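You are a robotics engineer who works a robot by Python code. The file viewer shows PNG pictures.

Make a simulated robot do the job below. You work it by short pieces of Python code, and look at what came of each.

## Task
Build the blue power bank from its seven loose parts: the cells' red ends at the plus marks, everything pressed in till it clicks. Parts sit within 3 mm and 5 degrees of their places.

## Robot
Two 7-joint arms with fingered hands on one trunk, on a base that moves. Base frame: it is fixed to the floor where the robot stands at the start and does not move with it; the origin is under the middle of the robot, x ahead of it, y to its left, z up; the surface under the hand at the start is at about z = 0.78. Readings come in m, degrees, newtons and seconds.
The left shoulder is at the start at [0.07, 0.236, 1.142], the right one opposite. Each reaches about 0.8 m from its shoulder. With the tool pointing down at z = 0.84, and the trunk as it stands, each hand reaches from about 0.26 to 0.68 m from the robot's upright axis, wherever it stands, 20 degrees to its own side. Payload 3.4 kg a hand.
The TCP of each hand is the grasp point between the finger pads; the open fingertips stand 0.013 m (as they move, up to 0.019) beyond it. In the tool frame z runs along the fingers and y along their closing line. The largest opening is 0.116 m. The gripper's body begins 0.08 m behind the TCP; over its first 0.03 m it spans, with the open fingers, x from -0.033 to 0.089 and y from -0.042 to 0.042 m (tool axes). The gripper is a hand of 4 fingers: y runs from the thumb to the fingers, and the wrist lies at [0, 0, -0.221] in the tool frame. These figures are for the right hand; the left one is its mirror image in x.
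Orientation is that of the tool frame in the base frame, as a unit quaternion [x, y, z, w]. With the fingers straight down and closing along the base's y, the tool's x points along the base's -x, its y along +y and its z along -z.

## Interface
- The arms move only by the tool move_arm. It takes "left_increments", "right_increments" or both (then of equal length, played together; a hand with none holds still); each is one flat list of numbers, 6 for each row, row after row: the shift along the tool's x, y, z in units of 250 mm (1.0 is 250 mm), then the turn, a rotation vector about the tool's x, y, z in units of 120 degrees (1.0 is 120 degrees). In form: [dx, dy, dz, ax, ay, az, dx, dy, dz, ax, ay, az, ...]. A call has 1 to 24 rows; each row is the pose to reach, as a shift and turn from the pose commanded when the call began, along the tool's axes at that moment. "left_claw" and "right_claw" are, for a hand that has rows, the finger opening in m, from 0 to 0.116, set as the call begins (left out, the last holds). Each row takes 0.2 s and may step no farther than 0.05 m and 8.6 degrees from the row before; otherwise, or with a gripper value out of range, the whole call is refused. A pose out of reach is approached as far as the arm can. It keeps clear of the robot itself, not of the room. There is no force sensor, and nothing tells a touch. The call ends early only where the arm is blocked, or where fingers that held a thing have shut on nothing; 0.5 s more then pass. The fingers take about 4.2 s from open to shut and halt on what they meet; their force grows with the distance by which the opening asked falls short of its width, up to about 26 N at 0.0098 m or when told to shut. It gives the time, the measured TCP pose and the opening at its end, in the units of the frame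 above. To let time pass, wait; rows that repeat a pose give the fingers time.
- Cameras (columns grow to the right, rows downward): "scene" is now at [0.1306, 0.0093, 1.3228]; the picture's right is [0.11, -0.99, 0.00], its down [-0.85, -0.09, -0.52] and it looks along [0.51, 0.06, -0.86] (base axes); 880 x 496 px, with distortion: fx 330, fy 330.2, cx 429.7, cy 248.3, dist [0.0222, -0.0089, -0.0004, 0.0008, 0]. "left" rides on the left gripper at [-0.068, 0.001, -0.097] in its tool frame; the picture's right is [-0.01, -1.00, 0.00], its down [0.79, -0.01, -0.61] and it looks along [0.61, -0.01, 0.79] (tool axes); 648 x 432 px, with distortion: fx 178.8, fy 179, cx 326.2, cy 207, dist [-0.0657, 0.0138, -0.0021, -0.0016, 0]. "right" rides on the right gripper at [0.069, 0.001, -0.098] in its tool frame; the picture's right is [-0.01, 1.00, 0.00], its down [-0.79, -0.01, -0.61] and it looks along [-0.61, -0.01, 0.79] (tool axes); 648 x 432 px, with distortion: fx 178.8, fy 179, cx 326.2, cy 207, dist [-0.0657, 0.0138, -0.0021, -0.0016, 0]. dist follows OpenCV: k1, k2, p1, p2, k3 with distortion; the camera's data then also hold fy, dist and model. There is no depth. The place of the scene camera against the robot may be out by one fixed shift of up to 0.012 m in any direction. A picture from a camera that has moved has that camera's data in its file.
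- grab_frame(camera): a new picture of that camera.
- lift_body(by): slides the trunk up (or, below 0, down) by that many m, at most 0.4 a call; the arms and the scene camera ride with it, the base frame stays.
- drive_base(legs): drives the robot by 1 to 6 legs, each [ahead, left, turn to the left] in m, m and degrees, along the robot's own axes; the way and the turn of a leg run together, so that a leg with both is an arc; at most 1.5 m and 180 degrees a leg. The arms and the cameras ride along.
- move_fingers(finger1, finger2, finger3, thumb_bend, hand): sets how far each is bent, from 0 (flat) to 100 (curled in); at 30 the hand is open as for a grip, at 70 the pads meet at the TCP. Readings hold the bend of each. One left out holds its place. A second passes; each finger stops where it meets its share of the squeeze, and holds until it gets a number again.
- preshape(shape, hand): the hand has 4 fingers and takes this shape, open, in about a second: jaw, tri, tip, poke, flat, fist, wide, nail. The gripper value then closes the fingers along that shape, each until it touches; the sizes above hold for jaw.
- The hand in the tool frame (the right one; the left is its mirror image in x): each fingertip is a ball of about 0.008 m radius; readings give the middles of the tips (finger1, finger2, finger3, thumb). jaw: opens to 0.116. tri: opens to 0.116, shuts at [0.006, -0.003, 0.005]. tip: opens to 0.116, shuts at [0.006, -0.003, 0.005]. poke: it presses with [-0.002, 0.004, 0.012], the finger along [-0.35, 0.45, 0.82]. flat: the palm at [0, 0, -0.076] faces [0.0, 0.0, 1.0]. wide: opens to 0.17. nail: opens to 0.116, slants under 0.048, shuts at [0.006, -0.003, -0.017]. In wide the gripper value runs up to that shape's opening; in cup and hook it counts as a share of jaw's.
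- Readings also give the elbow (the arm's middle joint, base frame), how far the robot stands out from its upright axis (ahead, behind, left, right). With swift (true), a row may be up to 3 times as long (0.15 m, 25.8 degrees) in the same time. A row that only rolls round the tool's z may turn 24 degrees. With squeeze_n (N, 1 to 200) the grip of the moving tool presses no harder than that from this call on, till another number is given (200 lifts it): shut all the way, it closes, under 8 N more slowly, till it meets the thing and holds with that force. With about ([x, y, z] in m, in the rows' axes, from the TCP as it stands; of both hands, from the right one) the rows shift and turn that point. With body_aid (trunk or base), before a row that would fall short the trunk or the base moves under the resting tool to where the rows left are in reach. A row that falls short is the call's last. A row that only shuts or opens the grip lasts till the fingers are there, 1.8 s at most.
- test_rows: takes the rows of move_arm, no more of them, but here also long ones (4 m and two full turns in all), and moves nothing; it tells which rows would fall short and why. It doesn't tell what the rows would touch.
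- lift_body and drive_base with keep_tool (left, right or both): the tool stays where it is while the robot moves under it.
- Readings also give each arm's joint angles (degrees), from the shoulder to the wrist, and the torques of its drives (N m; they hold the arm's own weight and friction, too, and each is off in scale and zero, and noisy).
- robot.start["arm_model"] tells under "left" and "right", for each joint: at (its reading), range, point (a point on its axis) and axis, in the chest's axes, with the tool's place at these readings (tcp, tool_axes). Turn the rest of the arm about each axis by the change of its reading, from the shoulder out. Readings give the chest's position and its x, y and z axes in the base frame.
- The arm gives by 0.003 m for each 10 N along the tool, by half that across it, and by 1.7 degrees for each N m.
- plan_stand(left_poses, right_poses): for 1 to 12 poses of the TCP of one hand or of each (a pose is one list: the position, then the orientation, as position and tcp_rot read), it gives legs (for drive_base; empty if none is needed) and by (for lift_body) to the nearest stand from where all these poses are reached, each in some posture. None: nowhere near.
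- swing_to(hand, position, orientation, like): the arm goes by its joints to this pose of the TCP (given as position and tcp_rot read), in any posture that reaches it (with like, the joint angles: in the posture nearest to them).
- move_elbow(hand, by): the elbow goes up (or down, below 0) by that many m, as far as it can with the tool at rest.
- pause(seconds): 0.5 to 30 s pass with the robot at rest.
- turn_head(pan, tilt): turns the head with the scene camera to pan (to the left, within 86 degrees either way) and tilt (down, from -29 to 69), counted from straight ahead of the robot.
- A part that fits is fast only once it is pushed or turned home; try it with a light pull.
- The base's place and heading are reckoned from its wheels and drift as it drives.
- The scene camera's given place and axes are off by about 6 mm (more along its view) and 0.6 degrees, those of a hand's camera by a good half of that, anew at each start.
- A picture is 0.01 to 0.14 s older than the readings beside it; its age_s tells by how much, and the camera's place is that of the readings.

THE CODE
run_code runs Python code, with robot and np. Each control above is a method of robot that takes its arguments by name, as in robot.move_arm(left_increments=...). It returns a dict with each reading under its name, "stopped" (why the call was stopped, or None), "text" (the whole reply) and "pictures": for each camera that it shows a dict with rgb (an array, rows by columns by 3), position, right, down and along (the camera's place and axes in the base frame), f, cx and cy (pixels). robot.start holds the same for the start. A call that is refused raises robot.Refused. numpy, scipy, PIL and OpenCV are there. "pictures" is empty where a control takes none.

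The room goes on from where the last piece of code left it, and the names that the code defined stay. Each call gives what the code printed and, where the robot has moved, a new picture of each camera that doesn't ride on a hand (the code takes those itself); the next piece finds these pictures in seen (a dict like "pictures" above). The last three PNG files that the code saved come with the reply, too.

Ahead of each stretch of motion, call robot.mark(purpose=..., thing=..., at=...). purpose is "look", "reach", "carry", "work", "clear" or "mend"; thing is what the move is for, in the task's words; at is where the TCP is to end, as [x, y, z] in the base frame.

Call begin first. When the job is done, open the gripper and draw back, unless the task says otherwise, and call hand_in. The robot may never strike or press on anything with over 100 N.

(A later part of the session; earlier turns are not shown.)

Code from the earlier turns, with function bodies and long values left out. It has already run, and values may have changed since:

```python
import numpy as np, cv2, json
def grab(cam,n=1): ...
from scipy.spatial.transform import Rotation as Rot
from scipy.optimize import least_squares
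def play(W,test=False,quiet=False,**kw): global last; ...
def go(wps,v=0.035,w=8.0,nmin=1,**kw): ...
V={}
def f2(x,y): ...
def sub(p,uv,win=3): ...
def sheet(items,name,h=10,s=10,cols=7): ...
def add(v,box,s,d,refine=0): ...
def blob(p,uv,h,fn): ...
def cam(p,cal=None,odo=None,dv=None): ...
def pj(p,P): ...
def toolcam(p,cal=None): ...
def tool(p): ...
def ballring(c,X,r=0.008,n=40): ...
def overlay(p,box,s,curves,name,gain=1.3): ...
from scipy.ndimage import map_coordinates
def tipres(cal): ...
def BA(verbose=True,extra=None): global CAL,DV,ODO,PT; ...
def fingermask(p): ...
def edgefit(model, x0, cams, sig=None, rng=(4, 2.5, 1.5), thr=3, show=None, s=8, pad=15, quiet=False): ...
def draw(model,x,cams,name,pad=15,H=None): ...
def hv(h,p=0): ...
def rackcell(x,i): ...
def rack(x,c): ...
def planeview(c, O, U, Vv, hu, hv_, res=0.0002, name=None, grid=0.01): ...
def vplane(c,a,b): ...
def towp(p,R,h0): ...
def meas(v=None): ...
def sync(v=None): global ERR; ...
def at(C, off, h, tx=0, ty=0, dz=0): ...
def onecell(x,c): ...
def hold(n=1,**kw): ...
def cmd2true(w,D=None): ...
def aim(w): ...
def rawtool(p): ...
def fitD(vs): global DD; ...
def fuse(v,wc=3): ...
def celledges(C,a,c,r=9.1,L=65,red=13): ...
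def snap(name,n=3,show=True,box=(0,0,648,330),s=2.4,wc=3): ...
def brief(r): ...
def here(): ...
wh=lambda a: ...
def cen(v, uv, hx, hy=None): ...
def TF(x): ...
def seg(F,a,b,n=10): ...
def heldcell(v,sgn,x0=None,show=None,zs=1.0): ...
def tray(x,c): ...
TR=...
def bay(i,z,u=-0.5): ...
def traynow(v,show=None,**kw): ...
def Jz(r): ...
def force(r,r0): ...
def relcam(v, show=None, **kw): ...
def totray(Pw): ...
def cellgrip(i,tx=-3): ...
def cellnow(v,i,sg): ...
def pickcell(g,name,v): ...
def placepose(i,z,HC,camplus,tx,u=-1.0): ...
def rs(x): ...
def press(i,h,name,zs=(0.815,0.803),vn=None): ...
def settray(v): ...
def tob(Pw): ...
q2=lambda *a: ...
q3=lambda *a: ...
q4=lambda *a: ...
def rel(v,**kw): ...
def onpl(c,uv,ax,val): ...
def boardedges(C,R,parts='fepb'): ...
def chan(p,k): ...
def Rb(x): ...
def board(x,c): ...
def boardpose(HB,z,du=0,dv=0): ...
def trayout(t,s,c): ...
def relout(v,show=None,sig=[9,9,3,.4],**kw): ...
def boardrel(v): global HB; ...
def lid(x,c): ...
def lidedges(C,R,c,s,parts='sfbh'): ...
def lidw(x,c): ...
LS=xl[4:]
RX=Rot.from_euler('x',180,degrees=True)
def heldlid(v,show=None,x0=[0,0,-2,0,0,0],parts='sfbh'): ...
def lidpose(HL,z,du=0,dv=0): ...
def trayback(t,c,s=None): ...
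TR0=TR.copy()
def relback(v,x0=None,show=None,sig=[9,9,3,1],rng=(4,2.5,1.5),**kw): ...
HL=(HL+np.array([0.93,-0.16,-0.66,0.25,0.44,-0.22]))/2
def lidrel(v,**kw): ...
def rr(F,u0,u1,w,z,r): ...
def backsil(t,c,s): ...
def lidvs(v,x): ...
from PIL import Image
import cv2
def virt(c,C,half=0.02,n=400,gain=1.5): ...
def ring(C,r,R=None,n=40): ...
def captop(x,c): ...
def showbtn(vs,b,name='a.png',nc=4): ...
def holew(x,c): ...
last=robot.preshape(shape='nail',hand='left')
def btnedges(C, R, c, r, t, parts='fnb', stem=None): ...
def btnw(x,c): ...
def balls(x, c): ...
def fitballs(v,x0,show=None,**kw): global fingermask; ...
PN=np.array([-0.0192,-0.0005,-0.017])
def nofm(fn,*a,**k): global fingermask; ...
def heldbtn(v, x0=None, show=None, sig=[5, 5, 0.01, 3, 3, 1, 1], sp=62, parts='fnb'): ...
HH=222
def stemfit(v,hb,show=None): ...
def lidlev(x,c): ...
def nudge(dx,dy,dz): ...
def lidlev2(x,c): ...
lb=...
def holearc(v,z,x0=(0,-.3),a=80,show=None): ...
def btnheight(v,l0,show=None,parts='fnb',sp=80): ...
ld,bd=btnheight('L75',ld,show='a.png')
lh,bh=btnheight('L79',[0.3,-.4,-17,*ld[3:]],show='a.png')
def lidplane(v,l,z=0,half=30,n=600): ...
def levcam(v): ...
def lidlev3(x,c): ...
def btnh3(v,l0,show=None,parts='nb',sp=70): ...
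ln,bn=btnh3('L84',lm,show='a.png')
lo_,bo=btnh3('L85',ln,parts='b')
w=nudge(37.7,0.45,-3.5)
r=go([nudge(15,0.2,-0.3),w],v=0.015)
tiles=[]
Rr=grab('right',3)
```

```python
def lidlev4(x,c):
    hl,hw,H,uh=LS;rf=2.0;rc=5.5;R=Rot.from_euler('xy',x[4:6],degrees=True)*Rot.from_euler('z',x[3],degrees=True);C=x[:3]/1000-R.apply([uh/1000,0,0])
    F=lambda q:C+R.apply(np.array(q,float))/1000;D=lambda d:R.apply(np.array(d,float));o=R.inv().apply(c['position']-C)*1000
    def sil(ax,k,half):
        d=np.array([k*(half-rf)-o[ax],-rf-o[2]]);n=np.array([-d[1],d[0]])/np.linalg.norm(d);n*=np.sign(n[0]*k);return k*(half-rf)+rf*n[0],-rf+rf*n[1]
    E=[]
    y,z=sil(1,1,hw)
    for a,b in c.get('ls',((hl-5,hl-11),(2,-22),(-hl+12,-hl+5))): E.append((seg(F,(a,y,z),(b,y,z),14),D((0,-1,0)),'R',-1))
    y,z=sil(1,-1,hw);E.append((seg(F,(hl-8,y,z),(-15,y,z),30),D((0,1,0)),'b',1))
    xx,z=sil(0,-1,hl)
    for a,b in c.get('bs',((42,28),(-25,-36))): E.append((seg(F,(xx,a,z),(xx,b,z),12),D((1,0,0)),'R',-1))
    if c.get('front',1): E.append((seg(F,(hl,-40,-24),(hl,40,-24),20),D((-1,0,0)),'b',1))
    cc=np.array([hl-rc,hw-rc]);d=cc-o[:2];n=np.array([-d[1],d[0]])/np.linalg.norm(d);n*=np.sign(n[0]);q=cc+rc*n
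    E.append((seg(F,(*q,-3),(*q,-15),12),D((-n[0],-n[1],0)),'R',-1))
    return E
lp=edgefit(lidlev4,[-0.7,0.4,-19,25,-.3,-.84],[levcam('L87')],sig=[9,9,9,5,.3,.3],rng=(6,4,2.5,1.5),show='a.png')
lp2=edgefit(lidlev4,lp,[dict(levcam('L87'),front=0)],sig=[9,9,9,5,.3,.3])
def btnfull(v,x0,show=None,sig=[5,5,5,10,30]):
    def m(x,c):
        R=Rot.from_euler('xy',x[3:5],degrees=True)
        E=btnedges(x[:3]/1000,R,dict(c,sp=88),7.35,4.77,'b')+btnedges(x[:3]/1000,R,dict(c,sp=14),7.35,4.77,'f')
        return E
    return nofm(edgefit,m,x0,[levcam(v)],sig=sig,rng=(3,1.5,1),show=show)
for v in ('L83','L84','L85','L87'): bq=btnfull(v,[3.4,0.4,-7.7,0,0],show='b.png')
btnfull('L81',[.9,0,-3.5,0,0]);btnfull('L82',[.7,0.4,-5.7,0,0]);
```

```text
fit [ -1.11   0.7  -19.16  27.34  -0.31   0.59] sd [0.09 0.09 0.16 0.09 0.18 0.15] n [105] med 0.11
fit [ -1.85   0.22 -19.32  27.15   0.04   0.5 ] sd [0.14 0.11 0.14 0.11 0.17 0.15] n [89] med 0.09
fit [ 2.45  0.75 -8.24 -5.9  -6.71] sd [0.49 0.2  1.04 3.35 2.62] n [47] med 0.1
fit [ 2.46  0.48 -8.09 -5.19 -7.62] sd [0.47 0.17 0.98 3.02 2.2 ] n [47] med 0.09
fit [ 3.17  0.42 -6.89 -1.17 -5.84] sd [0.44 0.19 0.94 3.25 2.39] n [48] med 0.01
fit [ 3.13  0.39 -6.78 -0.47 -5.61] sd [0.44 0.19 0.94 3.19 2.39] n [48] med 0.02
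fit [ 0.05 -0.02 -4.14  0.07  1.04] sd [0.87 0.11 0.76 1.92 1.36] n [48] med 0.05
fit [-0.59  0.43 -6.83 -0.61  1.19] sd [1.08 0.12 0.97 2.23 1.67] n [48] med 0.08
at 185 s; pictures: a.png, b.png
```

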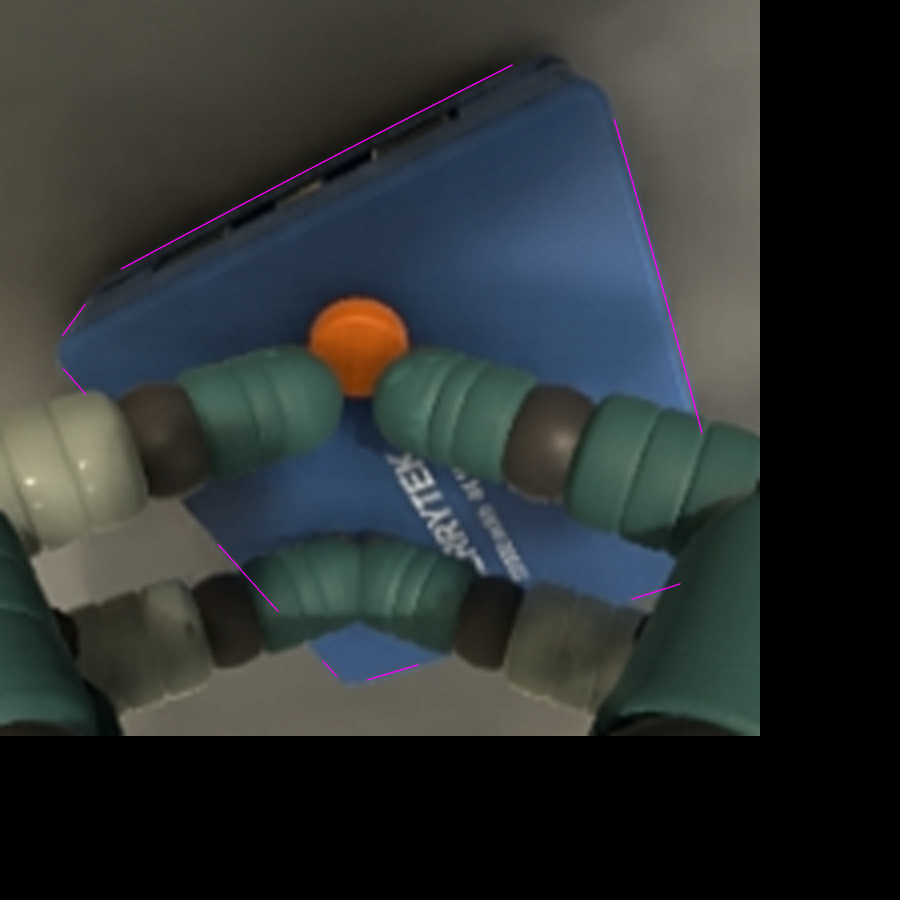

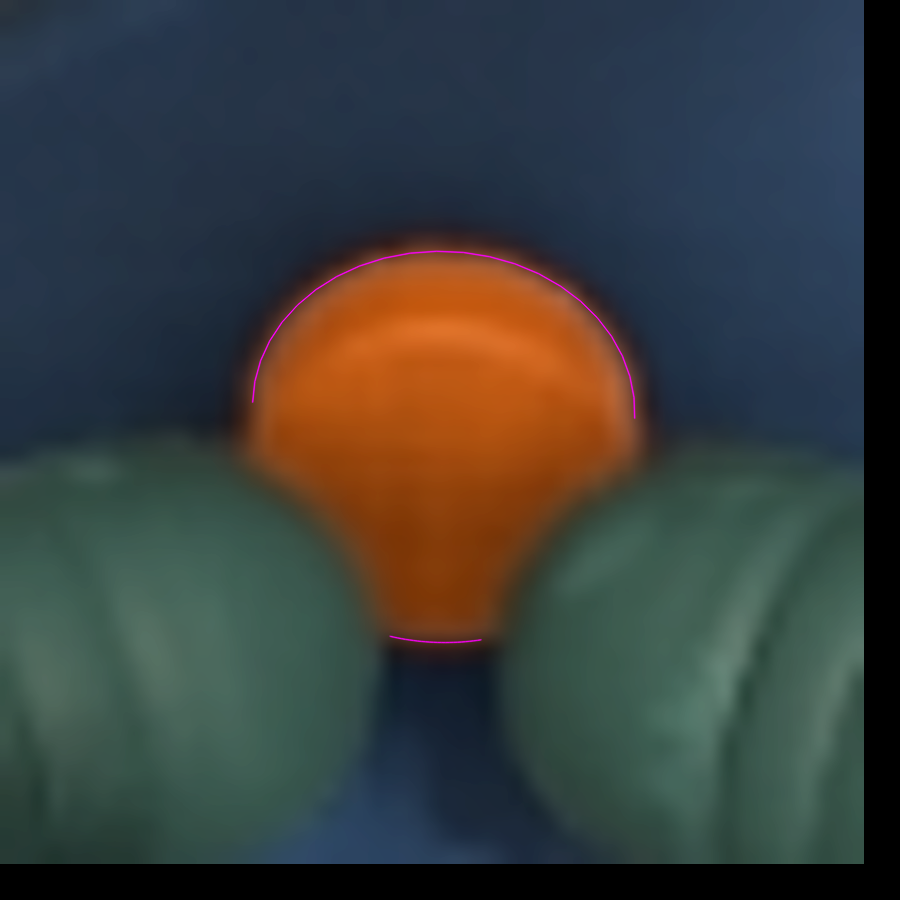

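```python
from scipy.ndimage import gaussian_filter
# template: lid coordinates about the hole, from L66
c66=toolcam(V['L66']);h66=heldlid('L66',x0=HL,parts='sfh');R66=RX*Rb(h66)
def hm(x,c):
    t=np.linspace(0,2*np.pi,40);N=np.c_[np.cos(t),np.sin(t),0*t]
    return [((h66[:3]+R66.apply(N*4.75+[x[0],x[1],0]))/1000,R66.apply(N),'B',1)]
hc66=edgefit(hm,[31.9,0],[c66])
uu,vv=np.meshgrid(np.arange(-64,-14,0.25),np.arange(-13,13,0.25));Q=np.c_[uu.ravel(),vv.ravel(),0*uu.ravel()]
def samp(c,P):
    uv=pj(c,P);return map_coordinates(chan(c,'l'),[uv[:,1],uv[:,0]],order=3).reshape(uu.shape),uv
hp=lambda a:gaussian_filter(a,2.5)-gaussian_filter(a,8)
T66=samp(c66,(h66[:3]+R66.apply(Q+[*hc66,0]))/1000)[0]
def textreg(v,l,free=(0,1)):
    c=levcam(v);l=np.array(l,float)
    def P(x):
        m=l.copy();m[list(free)]=x;return (m[:3]+(Rot.from_euler('xy',m[4:6],degrees=True)*Rot.from_euler('z',m[3],degrees=True)).apply(Q))/1000
    a=c['rgb'].astype(float);bad=~((a[...,2]>a[...,1]+8)|(a.min(2)>100))
    bad=cv2.dilate(cv2.morphologyEx(bad.astype(np.uint8),cv2.MORPH_OPEN,np.ones((4,4),np.uint8)),np.ones((7,7),np.uint8))>0
    uv=pj(c,P(l[list(free)])).round().astype(int);ok=~bad[uv[:,1],uv[:,0]].reshape(uu.shape)
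    t=hp(T66)[ok];t/=t.std()
    def f(x):
        s=hp(samp(c,P(x))[0])[ok];return s/s.std()-t
    best=min((least_squares(f,l[list(free)]+np.r_[dx,dy,[0]*(len(free)-2)],diff_step=None) for dx in(-1.2,0,1.2) for dy in (-1,0,1)),key=lambda r:r.cost)
    print(v,'text',np.round(best.x,2),'corr',round(1-best.cost/ok.sum(),3),'n',ok.sum(),'from',np.round(l,2));return best.x,samp(c,P(best.x))[0]
out=[T66]
for v,l in (('L73',lb),('L75',ld),('L79',lh),('L85',[*lo_[:4],-.3,.5]),('L87',lp)):
    x_,s_=textreg(v,l);out.append(s_)
x_,s_=textreg('L87',lp,free=(0,1,2,3))
Image.fromarray(cv2.resize(np.clip(np.vstack(out)*1.3,0,255).astype(np.uint8),None,fx=2,fy=2)).save('a.png')
p_,R_=tool('L87');Hn=p_+R_.apply(PN)+Rot.from_euler('z',HH,degrees=True).apply(lp[:3])/1000
print('tray origin now',Hn[:2]*1000-46.7*hv(HH+lp[3])[:2],HH+lp[3],'start',TR0[:3],'before',TR[:3])
```

```text
fit [ 1.36  0.58 -0.03  0.23  0.19 -0.35] sd [0.28 0.11 0.12 0.07 0.15 0.27] n [80] med 0.11
fit [31.48  0.14] sd [0.11 0.09] n [40] med 0.08
L73 text [ 0.05 -0.54] corr 0.847 n 2191 from [  0.81  -0.54 -12.16  30.44  -0.58  -1.05]
L75 text [-0.09 -0.24] corr 0.826 n 5634 from [ 0.25 -0.57 -9.38 30.32 -0.29 -0.86]
L79 text [-0.68  0.57] corr 0.932 n 3434 from [  0.19   0.56 -17.54  30.34  -0.3   -0.83]
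L85 text [-1.53  0.03] corr 0.941 n 7371 from [ -0.71   0.39 -19.25  30.79  -0.3    0.5 ]
L87 text [-2.53  0.32] corr 0.955 n 7248 from [ -1.11   0.7  -19.16  27.34  -0.31   0.59]
L87 text [ -3.02   0.14 -19.71  27.23] corr 0.956 n 7248 from [ -1.11   0.7  -19.16  27.34  -0.31   0.59]
tray origin now [499.3585 357.5518] 249.33546624220344 start [525.0006 384.5211 252.4382] before [524.4268 382.6397 252.4046]
at 185 s; pictures: a.png
```

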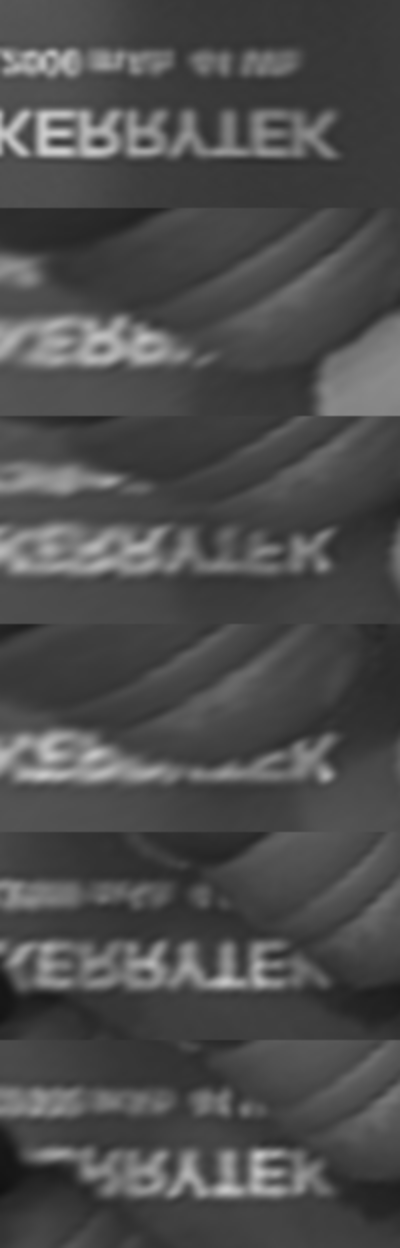

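```python
w=nudge(-3.6,-0.05,5.3)
robot.mark(purpose='mend',thing='button',at=list(map(float,cmd2true(w)[0]+[0,0,-0.005])))
r=play([nudge(0,0,3),nudge(0,0,5.3),nudge(-2,0,5.5),w]);r0=r;print(r['left_fingertips'])
snap('L88',box=(226,130,426,270),s=6)
lq=edgefit(lidlev4,[2,0.4,-20.3,*lp[3:]],[levcam('L88')],sig=[9,9,9,5,.3,.3],rng=(6,4,2.5,1.5))
textreg('L88',lq)
br=btnfull('L88',[3.4,0.4,-7.7,0,0],show='b.png')
```

```text
t 186.5 None [0.4983, 0.3284, 0.8078] err [-0.5 -0.8 -0.1 -0.1  0.1 -0.2] w 0.0017 j7 138.3 tq [-3.47, 9.75, 5.73, 2.04, 0.05, 0.14, 0.01]
[[-0.0186, 0.0093, -0.0173], [0.0188, 0.0041, -0.02], [0.0192, -0.0052, -0.0204], [-0.0189, -0.0104, -0.0166]]
L88 aim [  0.4988   0.3292   0.8079 222.       0.      -0.    ] cam [ 0.1 -0.8  0.1 -0.1  0.1 -0.3] read [-0.5 -0.8 -0.1 -0.1  0.1 -0.2]
fit [  2.61   1.49 -20.53  27.28  -0.26   0.57] sd [0.13 0.1  0.13 0.09 0.15 0.14] n [113] med 0.1
L88 text [1.42 1.16] corr 0.942 n 6981 from [  2.61   1.49 -20.53  27.28  -0.26   0.57]
fit [ 3.3   0.45 -6.47 -0.89 -7.02] sd [0.43 0.17 0.92 2.93 2.18] n [48] med 0.01
at 186 s; pictures: scene, l.png, b.png
```

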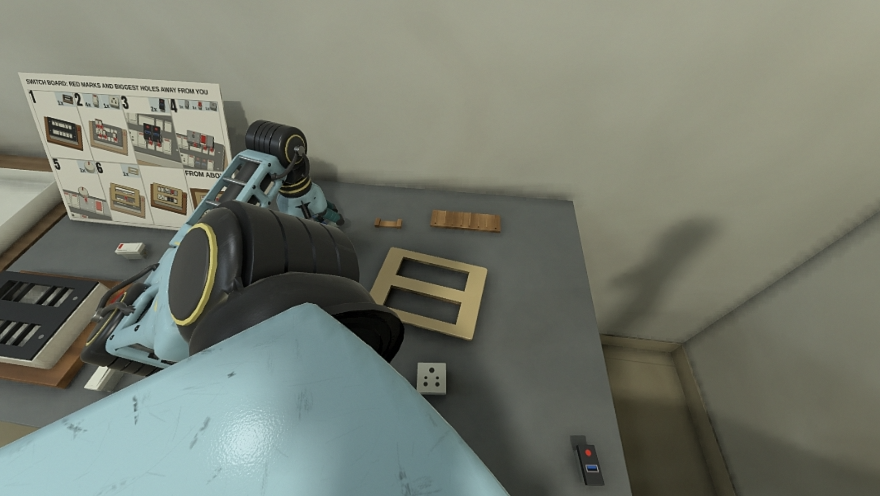

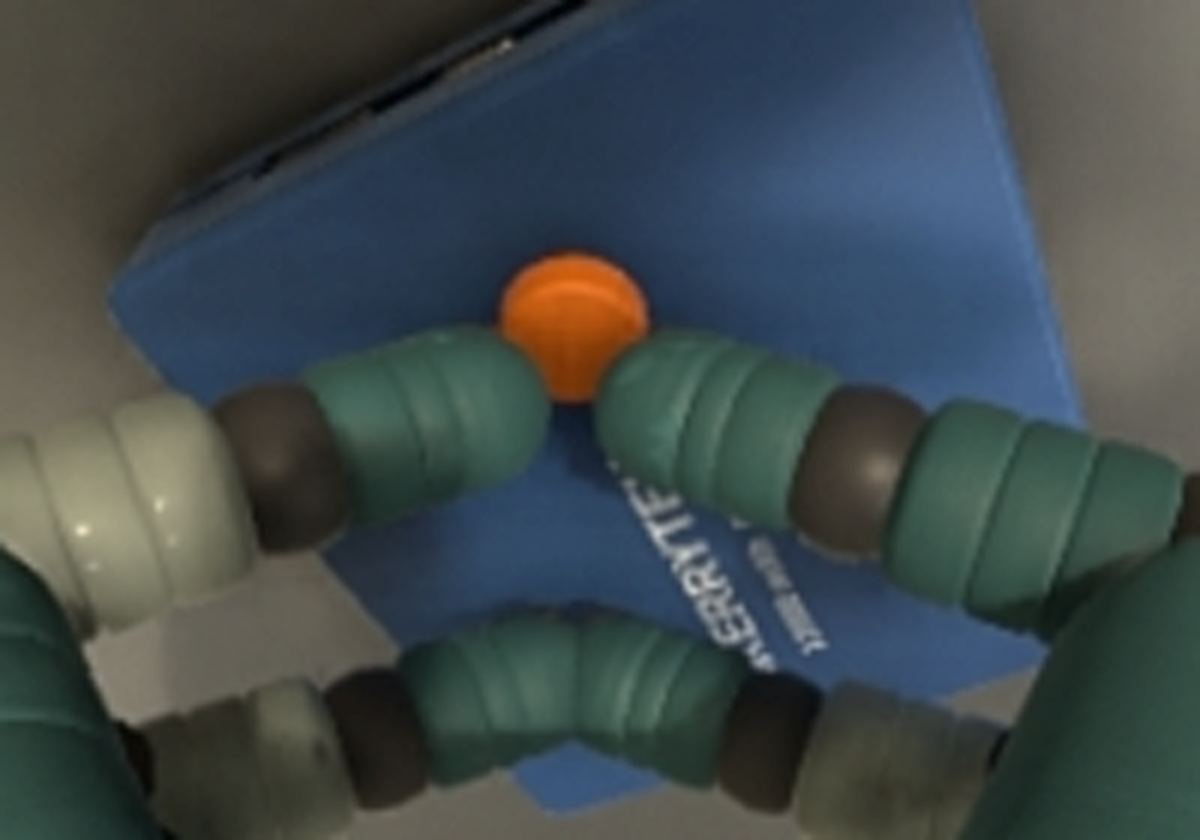

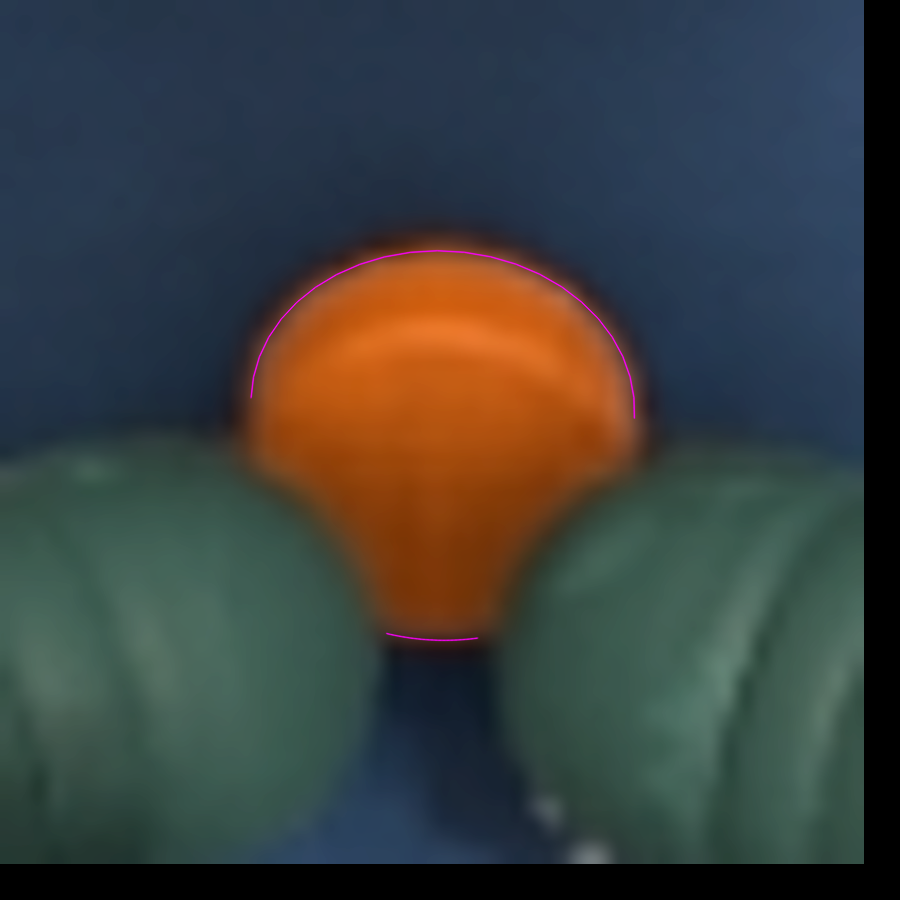

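```python
r=go([nudge(0.1,0.1,-3.8)],v=0.0016);print(force(r,r0),r['left_fingertips'])
snap('L89',box=(226,130,426,270),s=6,wc=0)
lr=edgefit(lidlev4,[2.5,0.6,-17.5,*lp[3:]],[levcam('L89')],sig=[9,9,9,5,.3,.3],rng=(6,4,2.5,1.5))
textreg('L89',lr)
bs_=btnfull('L89',[3.4,0.4,-7.7,0,0],show='b.png')
```

```text
t 187.4 None [0.4981, 0.3287, 0.8047] err [-0.7 -0.4  0.6 -0.1 -0.  -0.3] w 0.0017 j7 138.3 tq [-4.89, 7.3, 4.49, 1.93, 0.2, 0.17, 0.02]
6.4 [[-0.0186, 0.0093, -0.0173], [0.0188, 0.0041, -0.02], [0.0192, -0.0052, -0.0204], [-0.0189, -0.0104, -0.0166]]
L89 aim [  0.4988   0.3291   0.8041 222.       0.      -0.    ] cam [ 1.2 -2.   1.5 -0.1  0.  -0.2] read [-0.7 -0.4  0.6 -0.1 -0.  -0.3]
fit [  3.29   1.26 -18.21  27.25  -0.38   0.57] sd [0.12 0.1  0.13 0.09 0.18 0.13] n [107] med 0.12
L89 text [1.92 0.83] corr 0.948 n 5928 from [  3.29   1.26 -18.21  27.25  -0.38   0.57]
fit [ 3.2   0.48 -6.68 -1.31 -6.83] sd [0.44 0.18 0.94 3.06 2.22] n [48] med 0.02
at 187 s; pictures: scene, l.png, b.png
```

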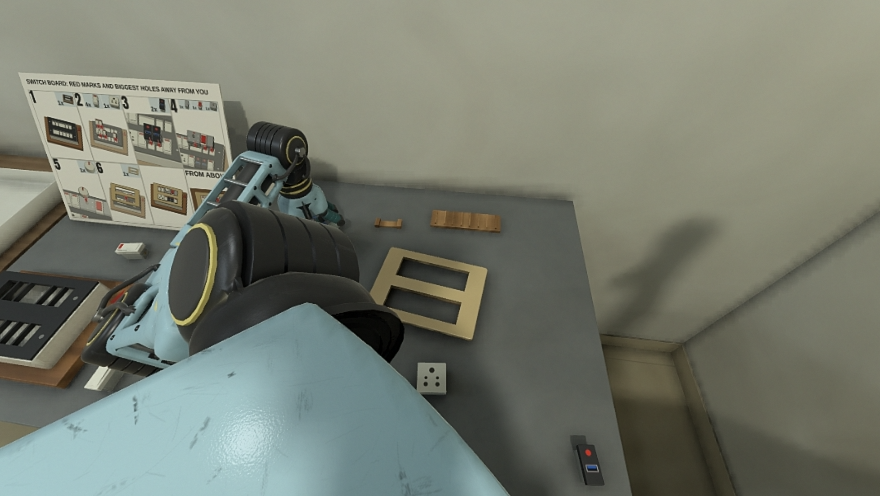

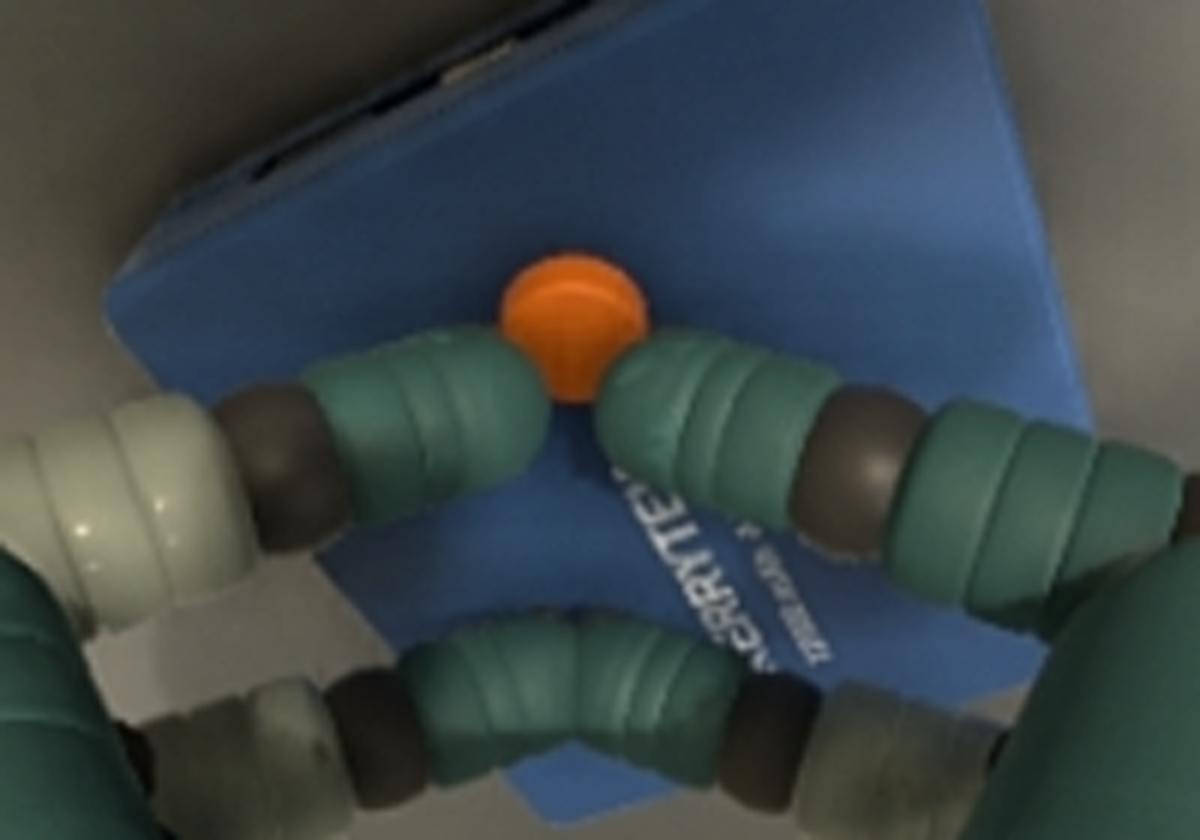

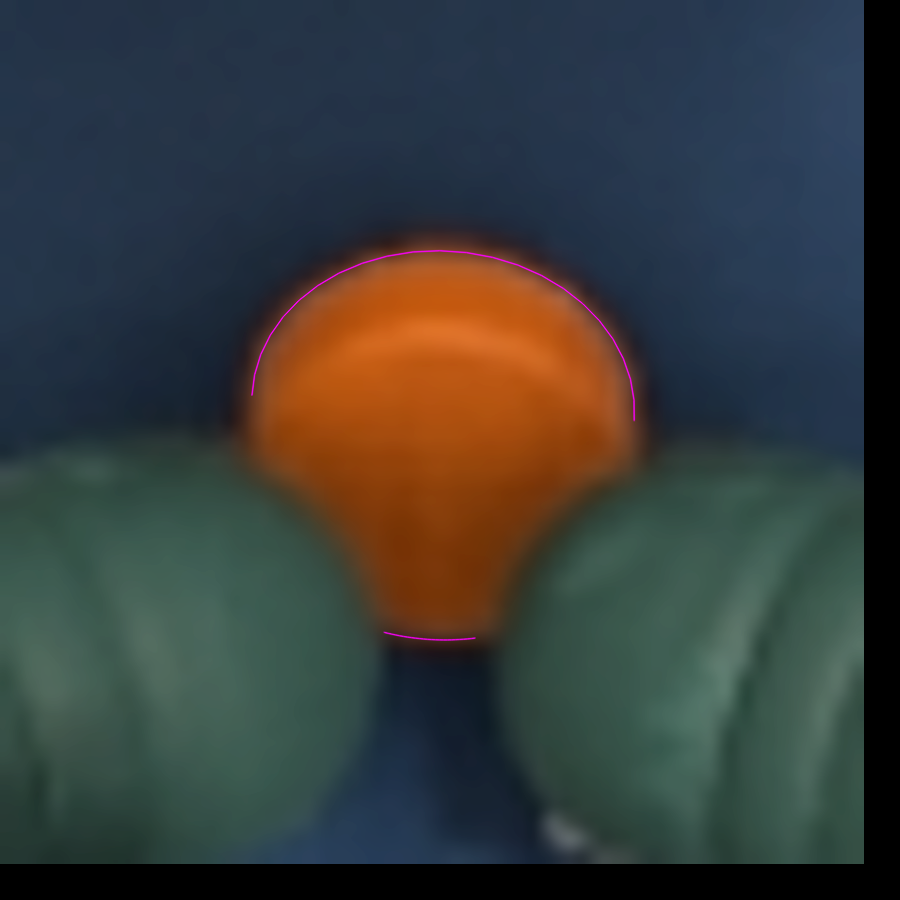

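```python
r=go([nudge(0.1,0.7,0.0),nudge(0.1,0.7,-0.6)],v=0.0008);print(force(r,r0),r['left_fingertips'])
snap('L90',box=(226,130,426,270),s=6,wc=0)
ls_=edgefit(lidlev4,[3,0.6,-17,*lp[3:]],[levcam('L90')],sig=[9,9,9,5,.3,.3],rng=(6,4,2.5,1.5))
textreg('L90',ls_)
bt_=btnfull('L90',[3.4,0.4,-7.7,0,0],show='b.png')
```

```text
t 187.9 None [0.498, 0.3285, 0.8045] err [-1.2  0.   1.  -0.1  0.1 -0.3] w 0.0019 j7 138.4 tq [-3.38, 8.5, 4.11, 1.56, 0.13, 0.03, -0.09]
5.1 [[-0.0186, 0.0093, -0.0173], [0.0188, 0.0041, -0.02], [0.0192, -0.0052, -0.0204], [-0.0189, -0.0104, -0.0166]]
L90 aim [  0.4992   0.3285   0.8035 222.       0.      -0.    ] cam [-0.6 -1.3 -0.6 -0.1  0.  -0.4] read [-1.2  0.   1.  -0.1  0.1 -0.3]
fit [  3.43   1.14 -16.51  27.17  -0.26   0.67] sd [0.13 0.11 0.14 0.1  0.2  0.14] n [103] med 0.13
L90 text [2.1  0.76] corr 0.94 n 6140 from [  3.43   1.14 -16.51  27.17  -0.26   0.67]
fit [ 3.19  0.54 -6.76 -2.42 -6.31] sd [0.44 0.19 0.94 3.18 2.3 ] n [48] med 0.02
at 188 s; pictures: scene, l.png, b.png
```

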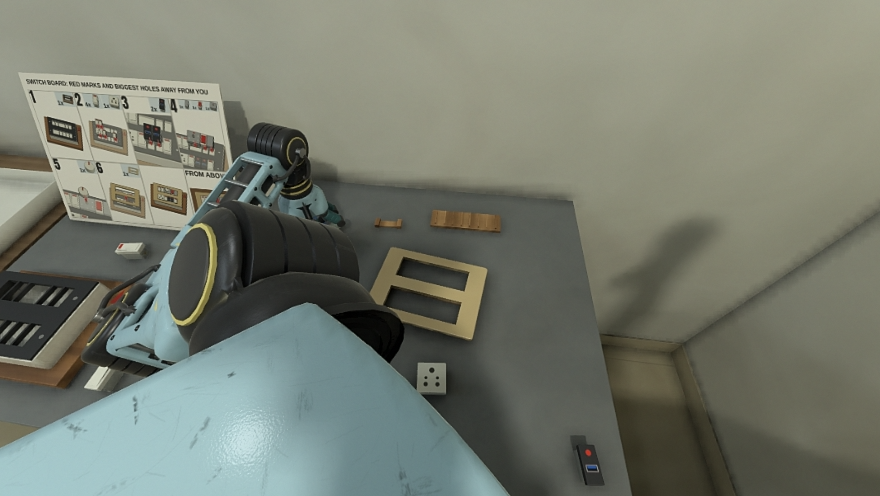

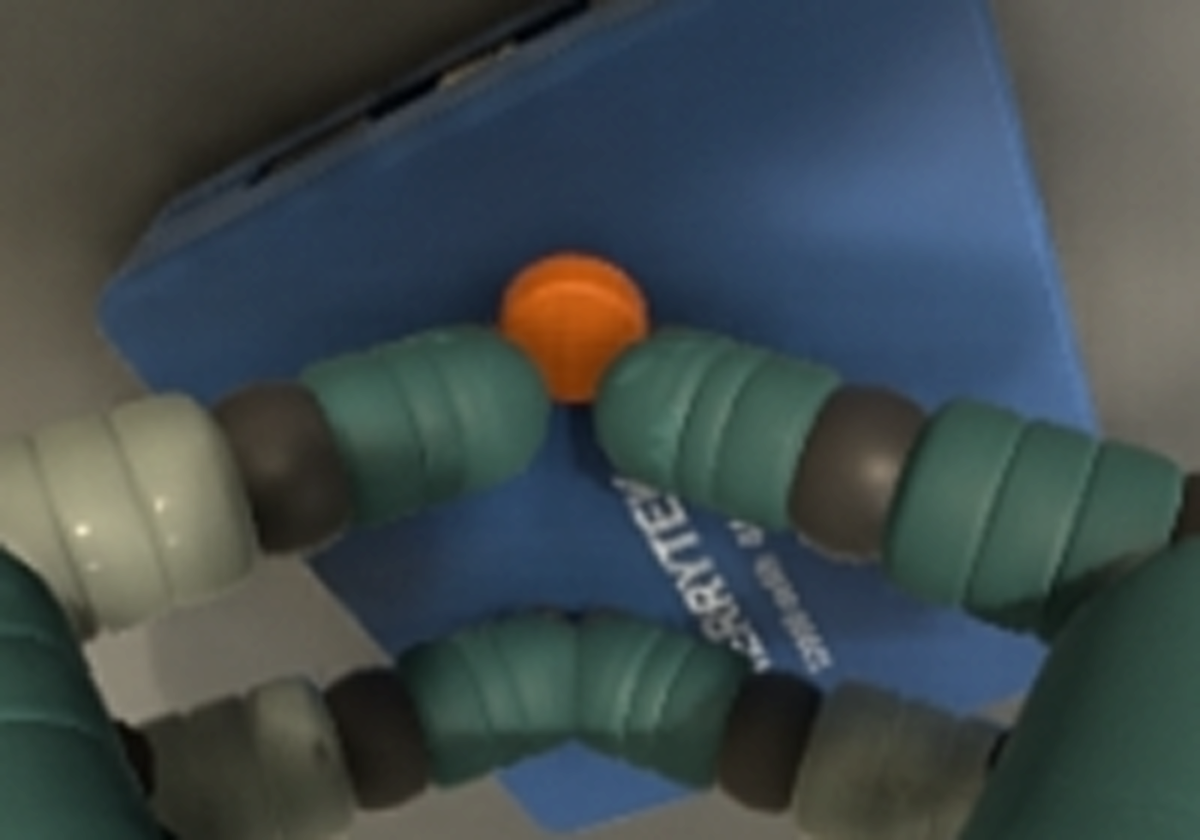

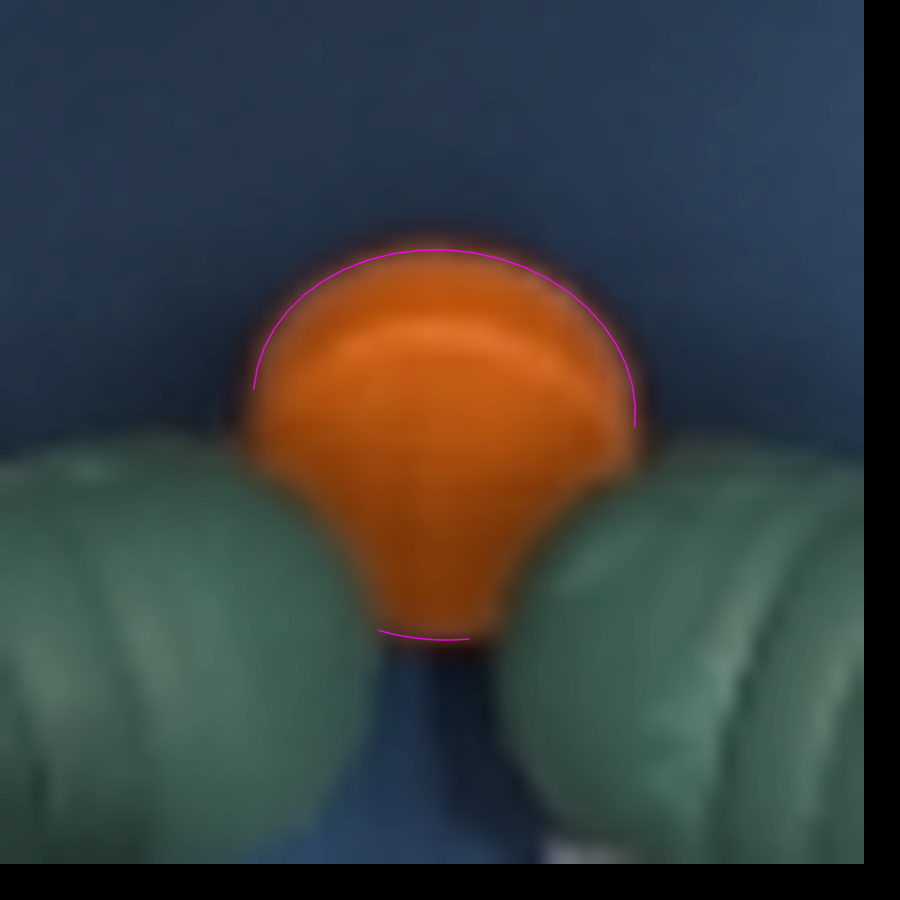

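```python
w=nudge(0,0,-7)
robot.mark(purpose='work',thing='button',at=list(map(float,here()[:3]+[0,0,-0.003])))
r=go([w],v=0.0025);print(force(r,r0),r['left_fingertips'])
def chk(v,l0):
    snap(v,box=(226,130,426,270),s=6,wc=0)
    l=edgefit(lidlev4,[*l0[:3],*lp[3:]],[dict(levcam(v),ls=((LS[0]-5,LS[0]-10),(2,-18),(-LS[0]+12,-LS[0]+5)),bs=((42,28),(-25,-33)))],sig=[9,9,9,5,.3,.3],rng=(6,4,2.5,1.5))
    textreg(v,l)
    b=btnfull(v,[3.4,0.4,-7.7,0,0],show='b.png');return l,b
lt,bt=chk('L91',[3.4,1,-14.3])
```

```text
t 189.2 None [0.498, 0.3276, 0.8008] err [-1.2 -0.9  4.3 -0.1 -0.  -0.3] w 0.002 j7 138.1 tq [-3.71, 5.64, 2.53, 1.22, 0.33, -0.23, 0.0]
12.4 [[-0.0186, 0.0093, -0.0173], [0.0188, 0.0041, -0.02], [0.0192, -0.0052, -0.0204], [-0.0189, -0.0104, -0.0166]]
L91 aim [  0.4992   0.3285   0.7965 222.       0.      -0.    ] cam [-0.8 -0.8  4.3 -0.2 -0.  -0.3] read [-1.2 -0.9  4.3 -0.1 -0.  -0.3]
fit [  3.18   0.78 -13.68  27.28  -0.07   0.72] sd [0.13 0.11 0.14 0.1  0.21 0.14] n [105] med 0.11
L91 text [1.81 0.56] corr 0.939 n 6912 from [  3.18   0.78 -13.68  27.28  -0.07   0.72]
fit [ 3.09  0.47 -6.84 -1.17 -5.38] sd [0.42 0.19 0.92 3.16 2.4 ] n [48] med 0.01
at 189 s; pictures: scene, l.png, b.png
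```

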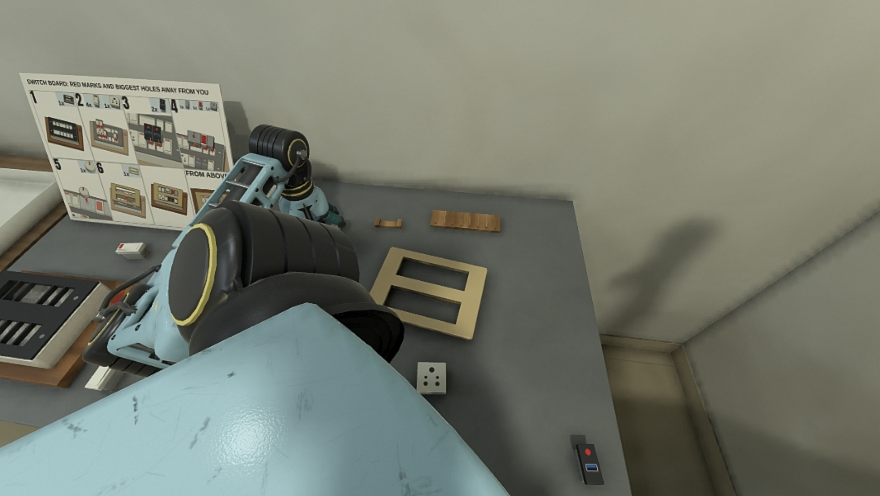

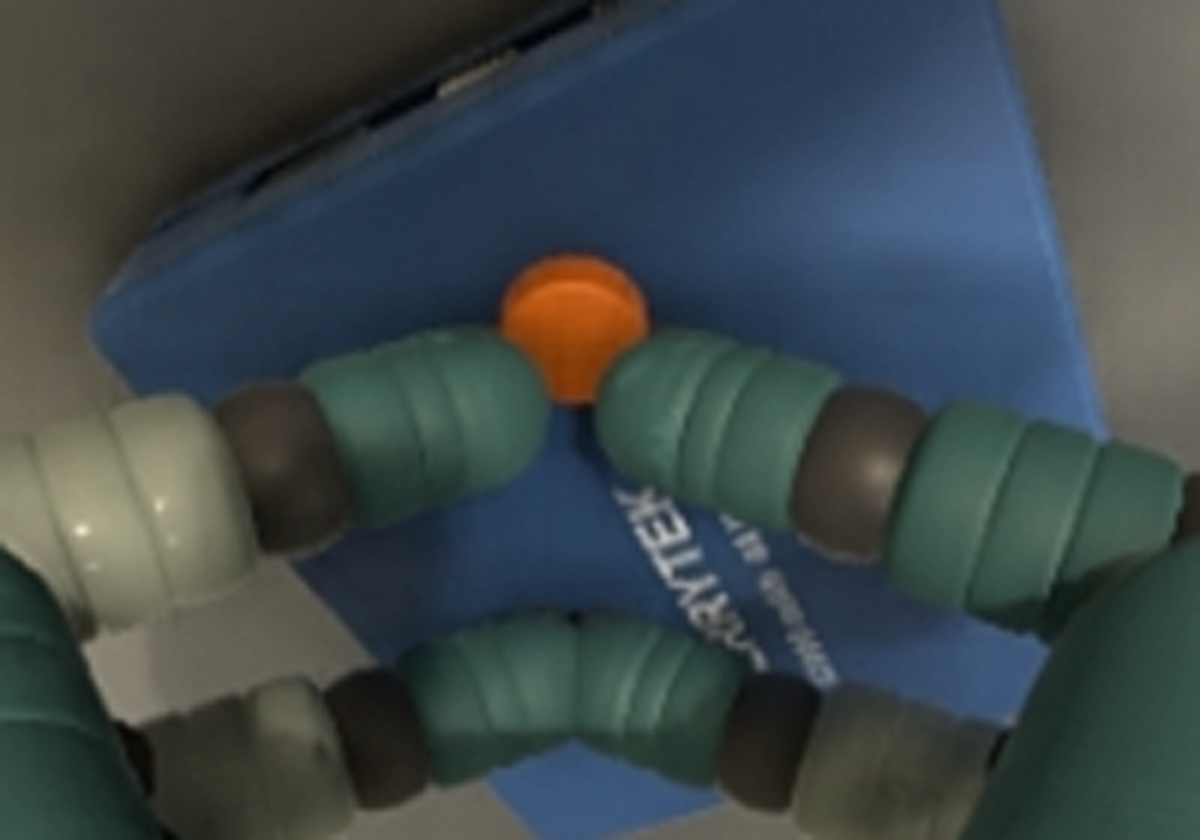

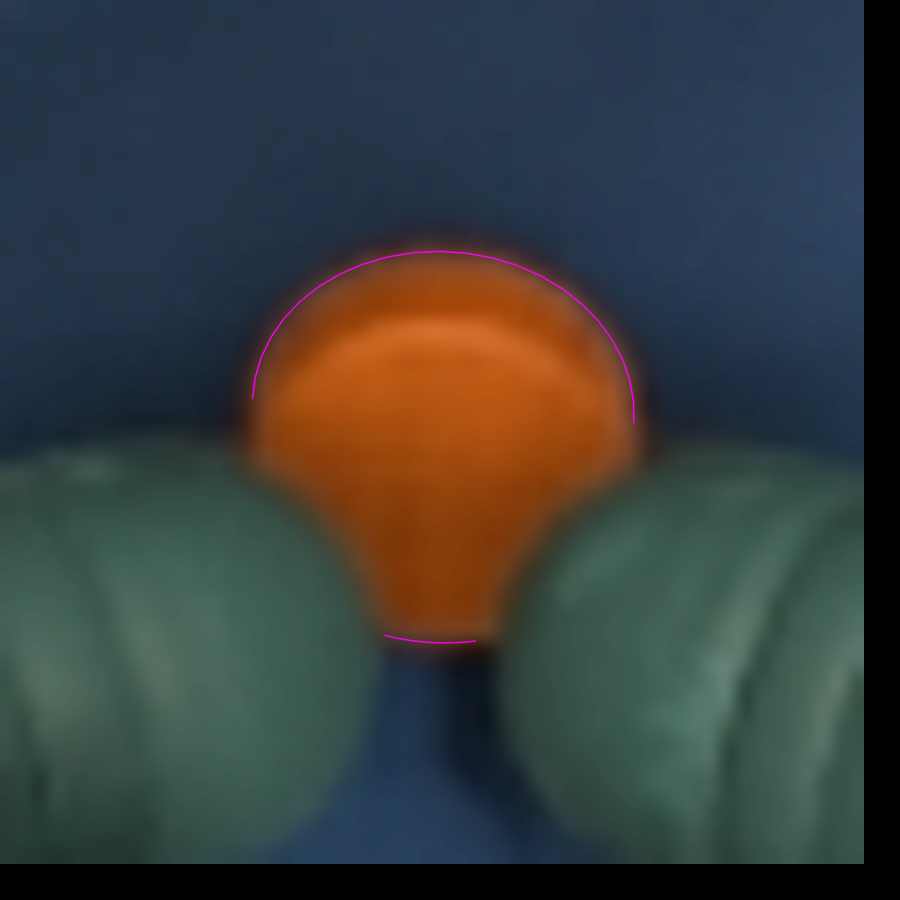

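```python
r=go([nudge(0,0,-3.7)],v=0.0025);print(force(r,r0),r['left_fingertips'])
lu,bu=chk('L92',[3.2,.8,-13.2])
```

```text
t 189.9 None [0.4983, 0.3275, 0.7995] err [-0.9 -1.   6.7 -0.1 -0.1 -0.4] w 0.003 j7 137.9 tq [-4.64, 4.54, 0.62, 0.28, 0.27, -0.06, -0.05]
18.6 [[-0.0187, 0.01, -0.0184], [0.0188, 0.0041, -0.02], [0.0192, -0.0052, -0.0204], [-0.02, -0.0097, -0.0174]]
L92 aim [  0.4992   0.3285   0.7928 222.       0.      -0.    ] cam [ 0.7 -1.1  6.9 -0.2 -0.1 -0.4] read [-0.9 -1.   6.7 -0.1 -0.1 -0.4]
fit [  3.32   0.88 -13.04  27.32  -0.21   0.81] sd [0.12 0.11 0.13 0.09 0.2  0.13] n [100] med 0.1
L92 text [1.91 0.53] corr 0.98 n 3946 from [  3.32   0.88 -13.04  27.32  -0.21   0.81]
fit [ 3.25  0.4  -6.23 -0.8  -2.59] sd [0.42 0.23 0.95 3.74 2.88] n [48] med 0.09
at 190 s; pictures: scene, l.png, b.png
```

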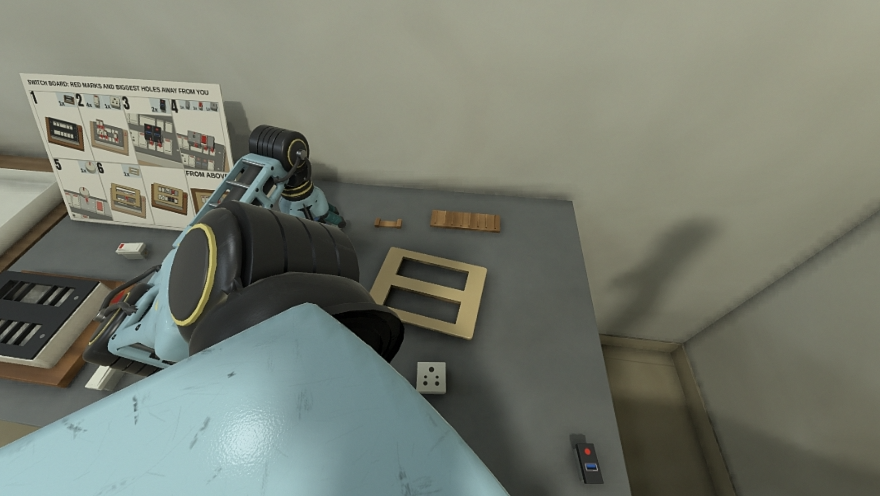

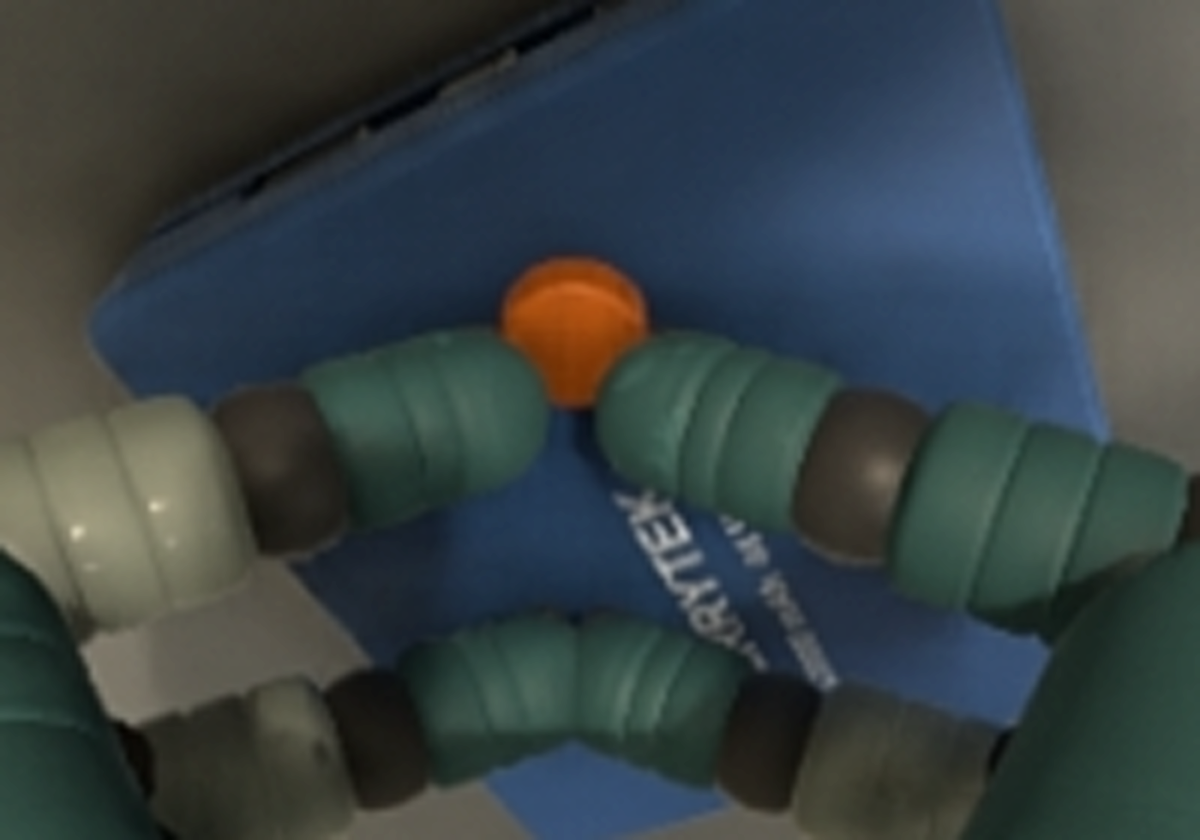

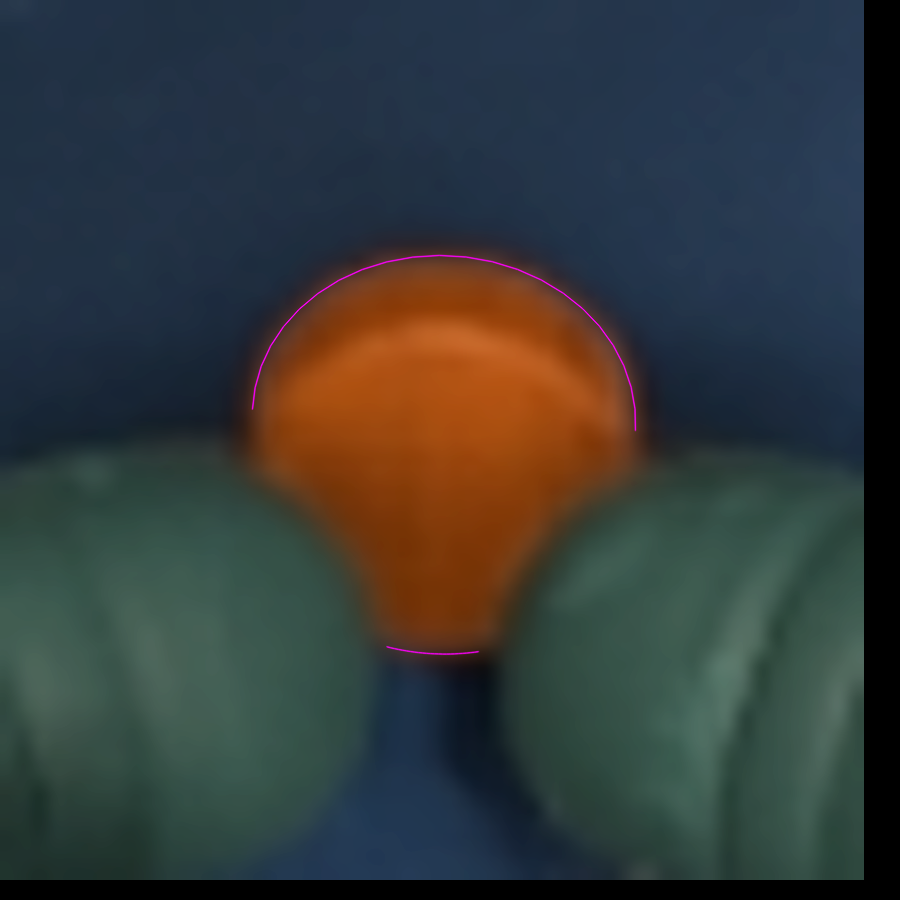

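```python
r=go([nudge(0,0,-4.3)],v=0.0025);print(force(r,r0),r['left_fingertips'])
lv,bv=chk('L93',[3.2,.8,-12.2])
```

```text
t 190.6 None [0.4985, 0.3278, 0.7983] err [-0.7 -0.7  9.8 -0.1 -0.  -0.5] w 0.0041 j7 137.8 tq [-5.02, 1.43, -2.24, -0.33, 0.49, 0.01, -0.05]
28.7 [[-0.019, 0.0113, -0.019], [0.0188, 0.0041, -0.02], [0.0192, -0.0052, -0.0204], [-0.0184, -0.0105, -0.0196]]
L93 aim [  0.4992   0.3285   0.7885 222.       0.      -0.    ] cam [-1.7 -1.6 10.3 -0.1 -0.  -0.6] read [-0.7 -0.7  9.8 -0.1 -0.  -0.5]
fit [  3.32   1.1  -11.98  27.25  -0.39   0.9 ] sd [0.11 0.12 0.16 0.09 0.28 0.15] n [98] med 0.12
L93 text [1.94 0.67] corr 0.979 n 3756 from [  3.32   1.1  -11.98  27.25  -0.39   0.9 ]
fit [ 2.81  0.71 -6.12 -2.93 -1.13] sd [0.42 0.24 0.93 3.9  3.11] n [48] med 0.09
at 191 s; pictures: scene, l.png, b.png
```

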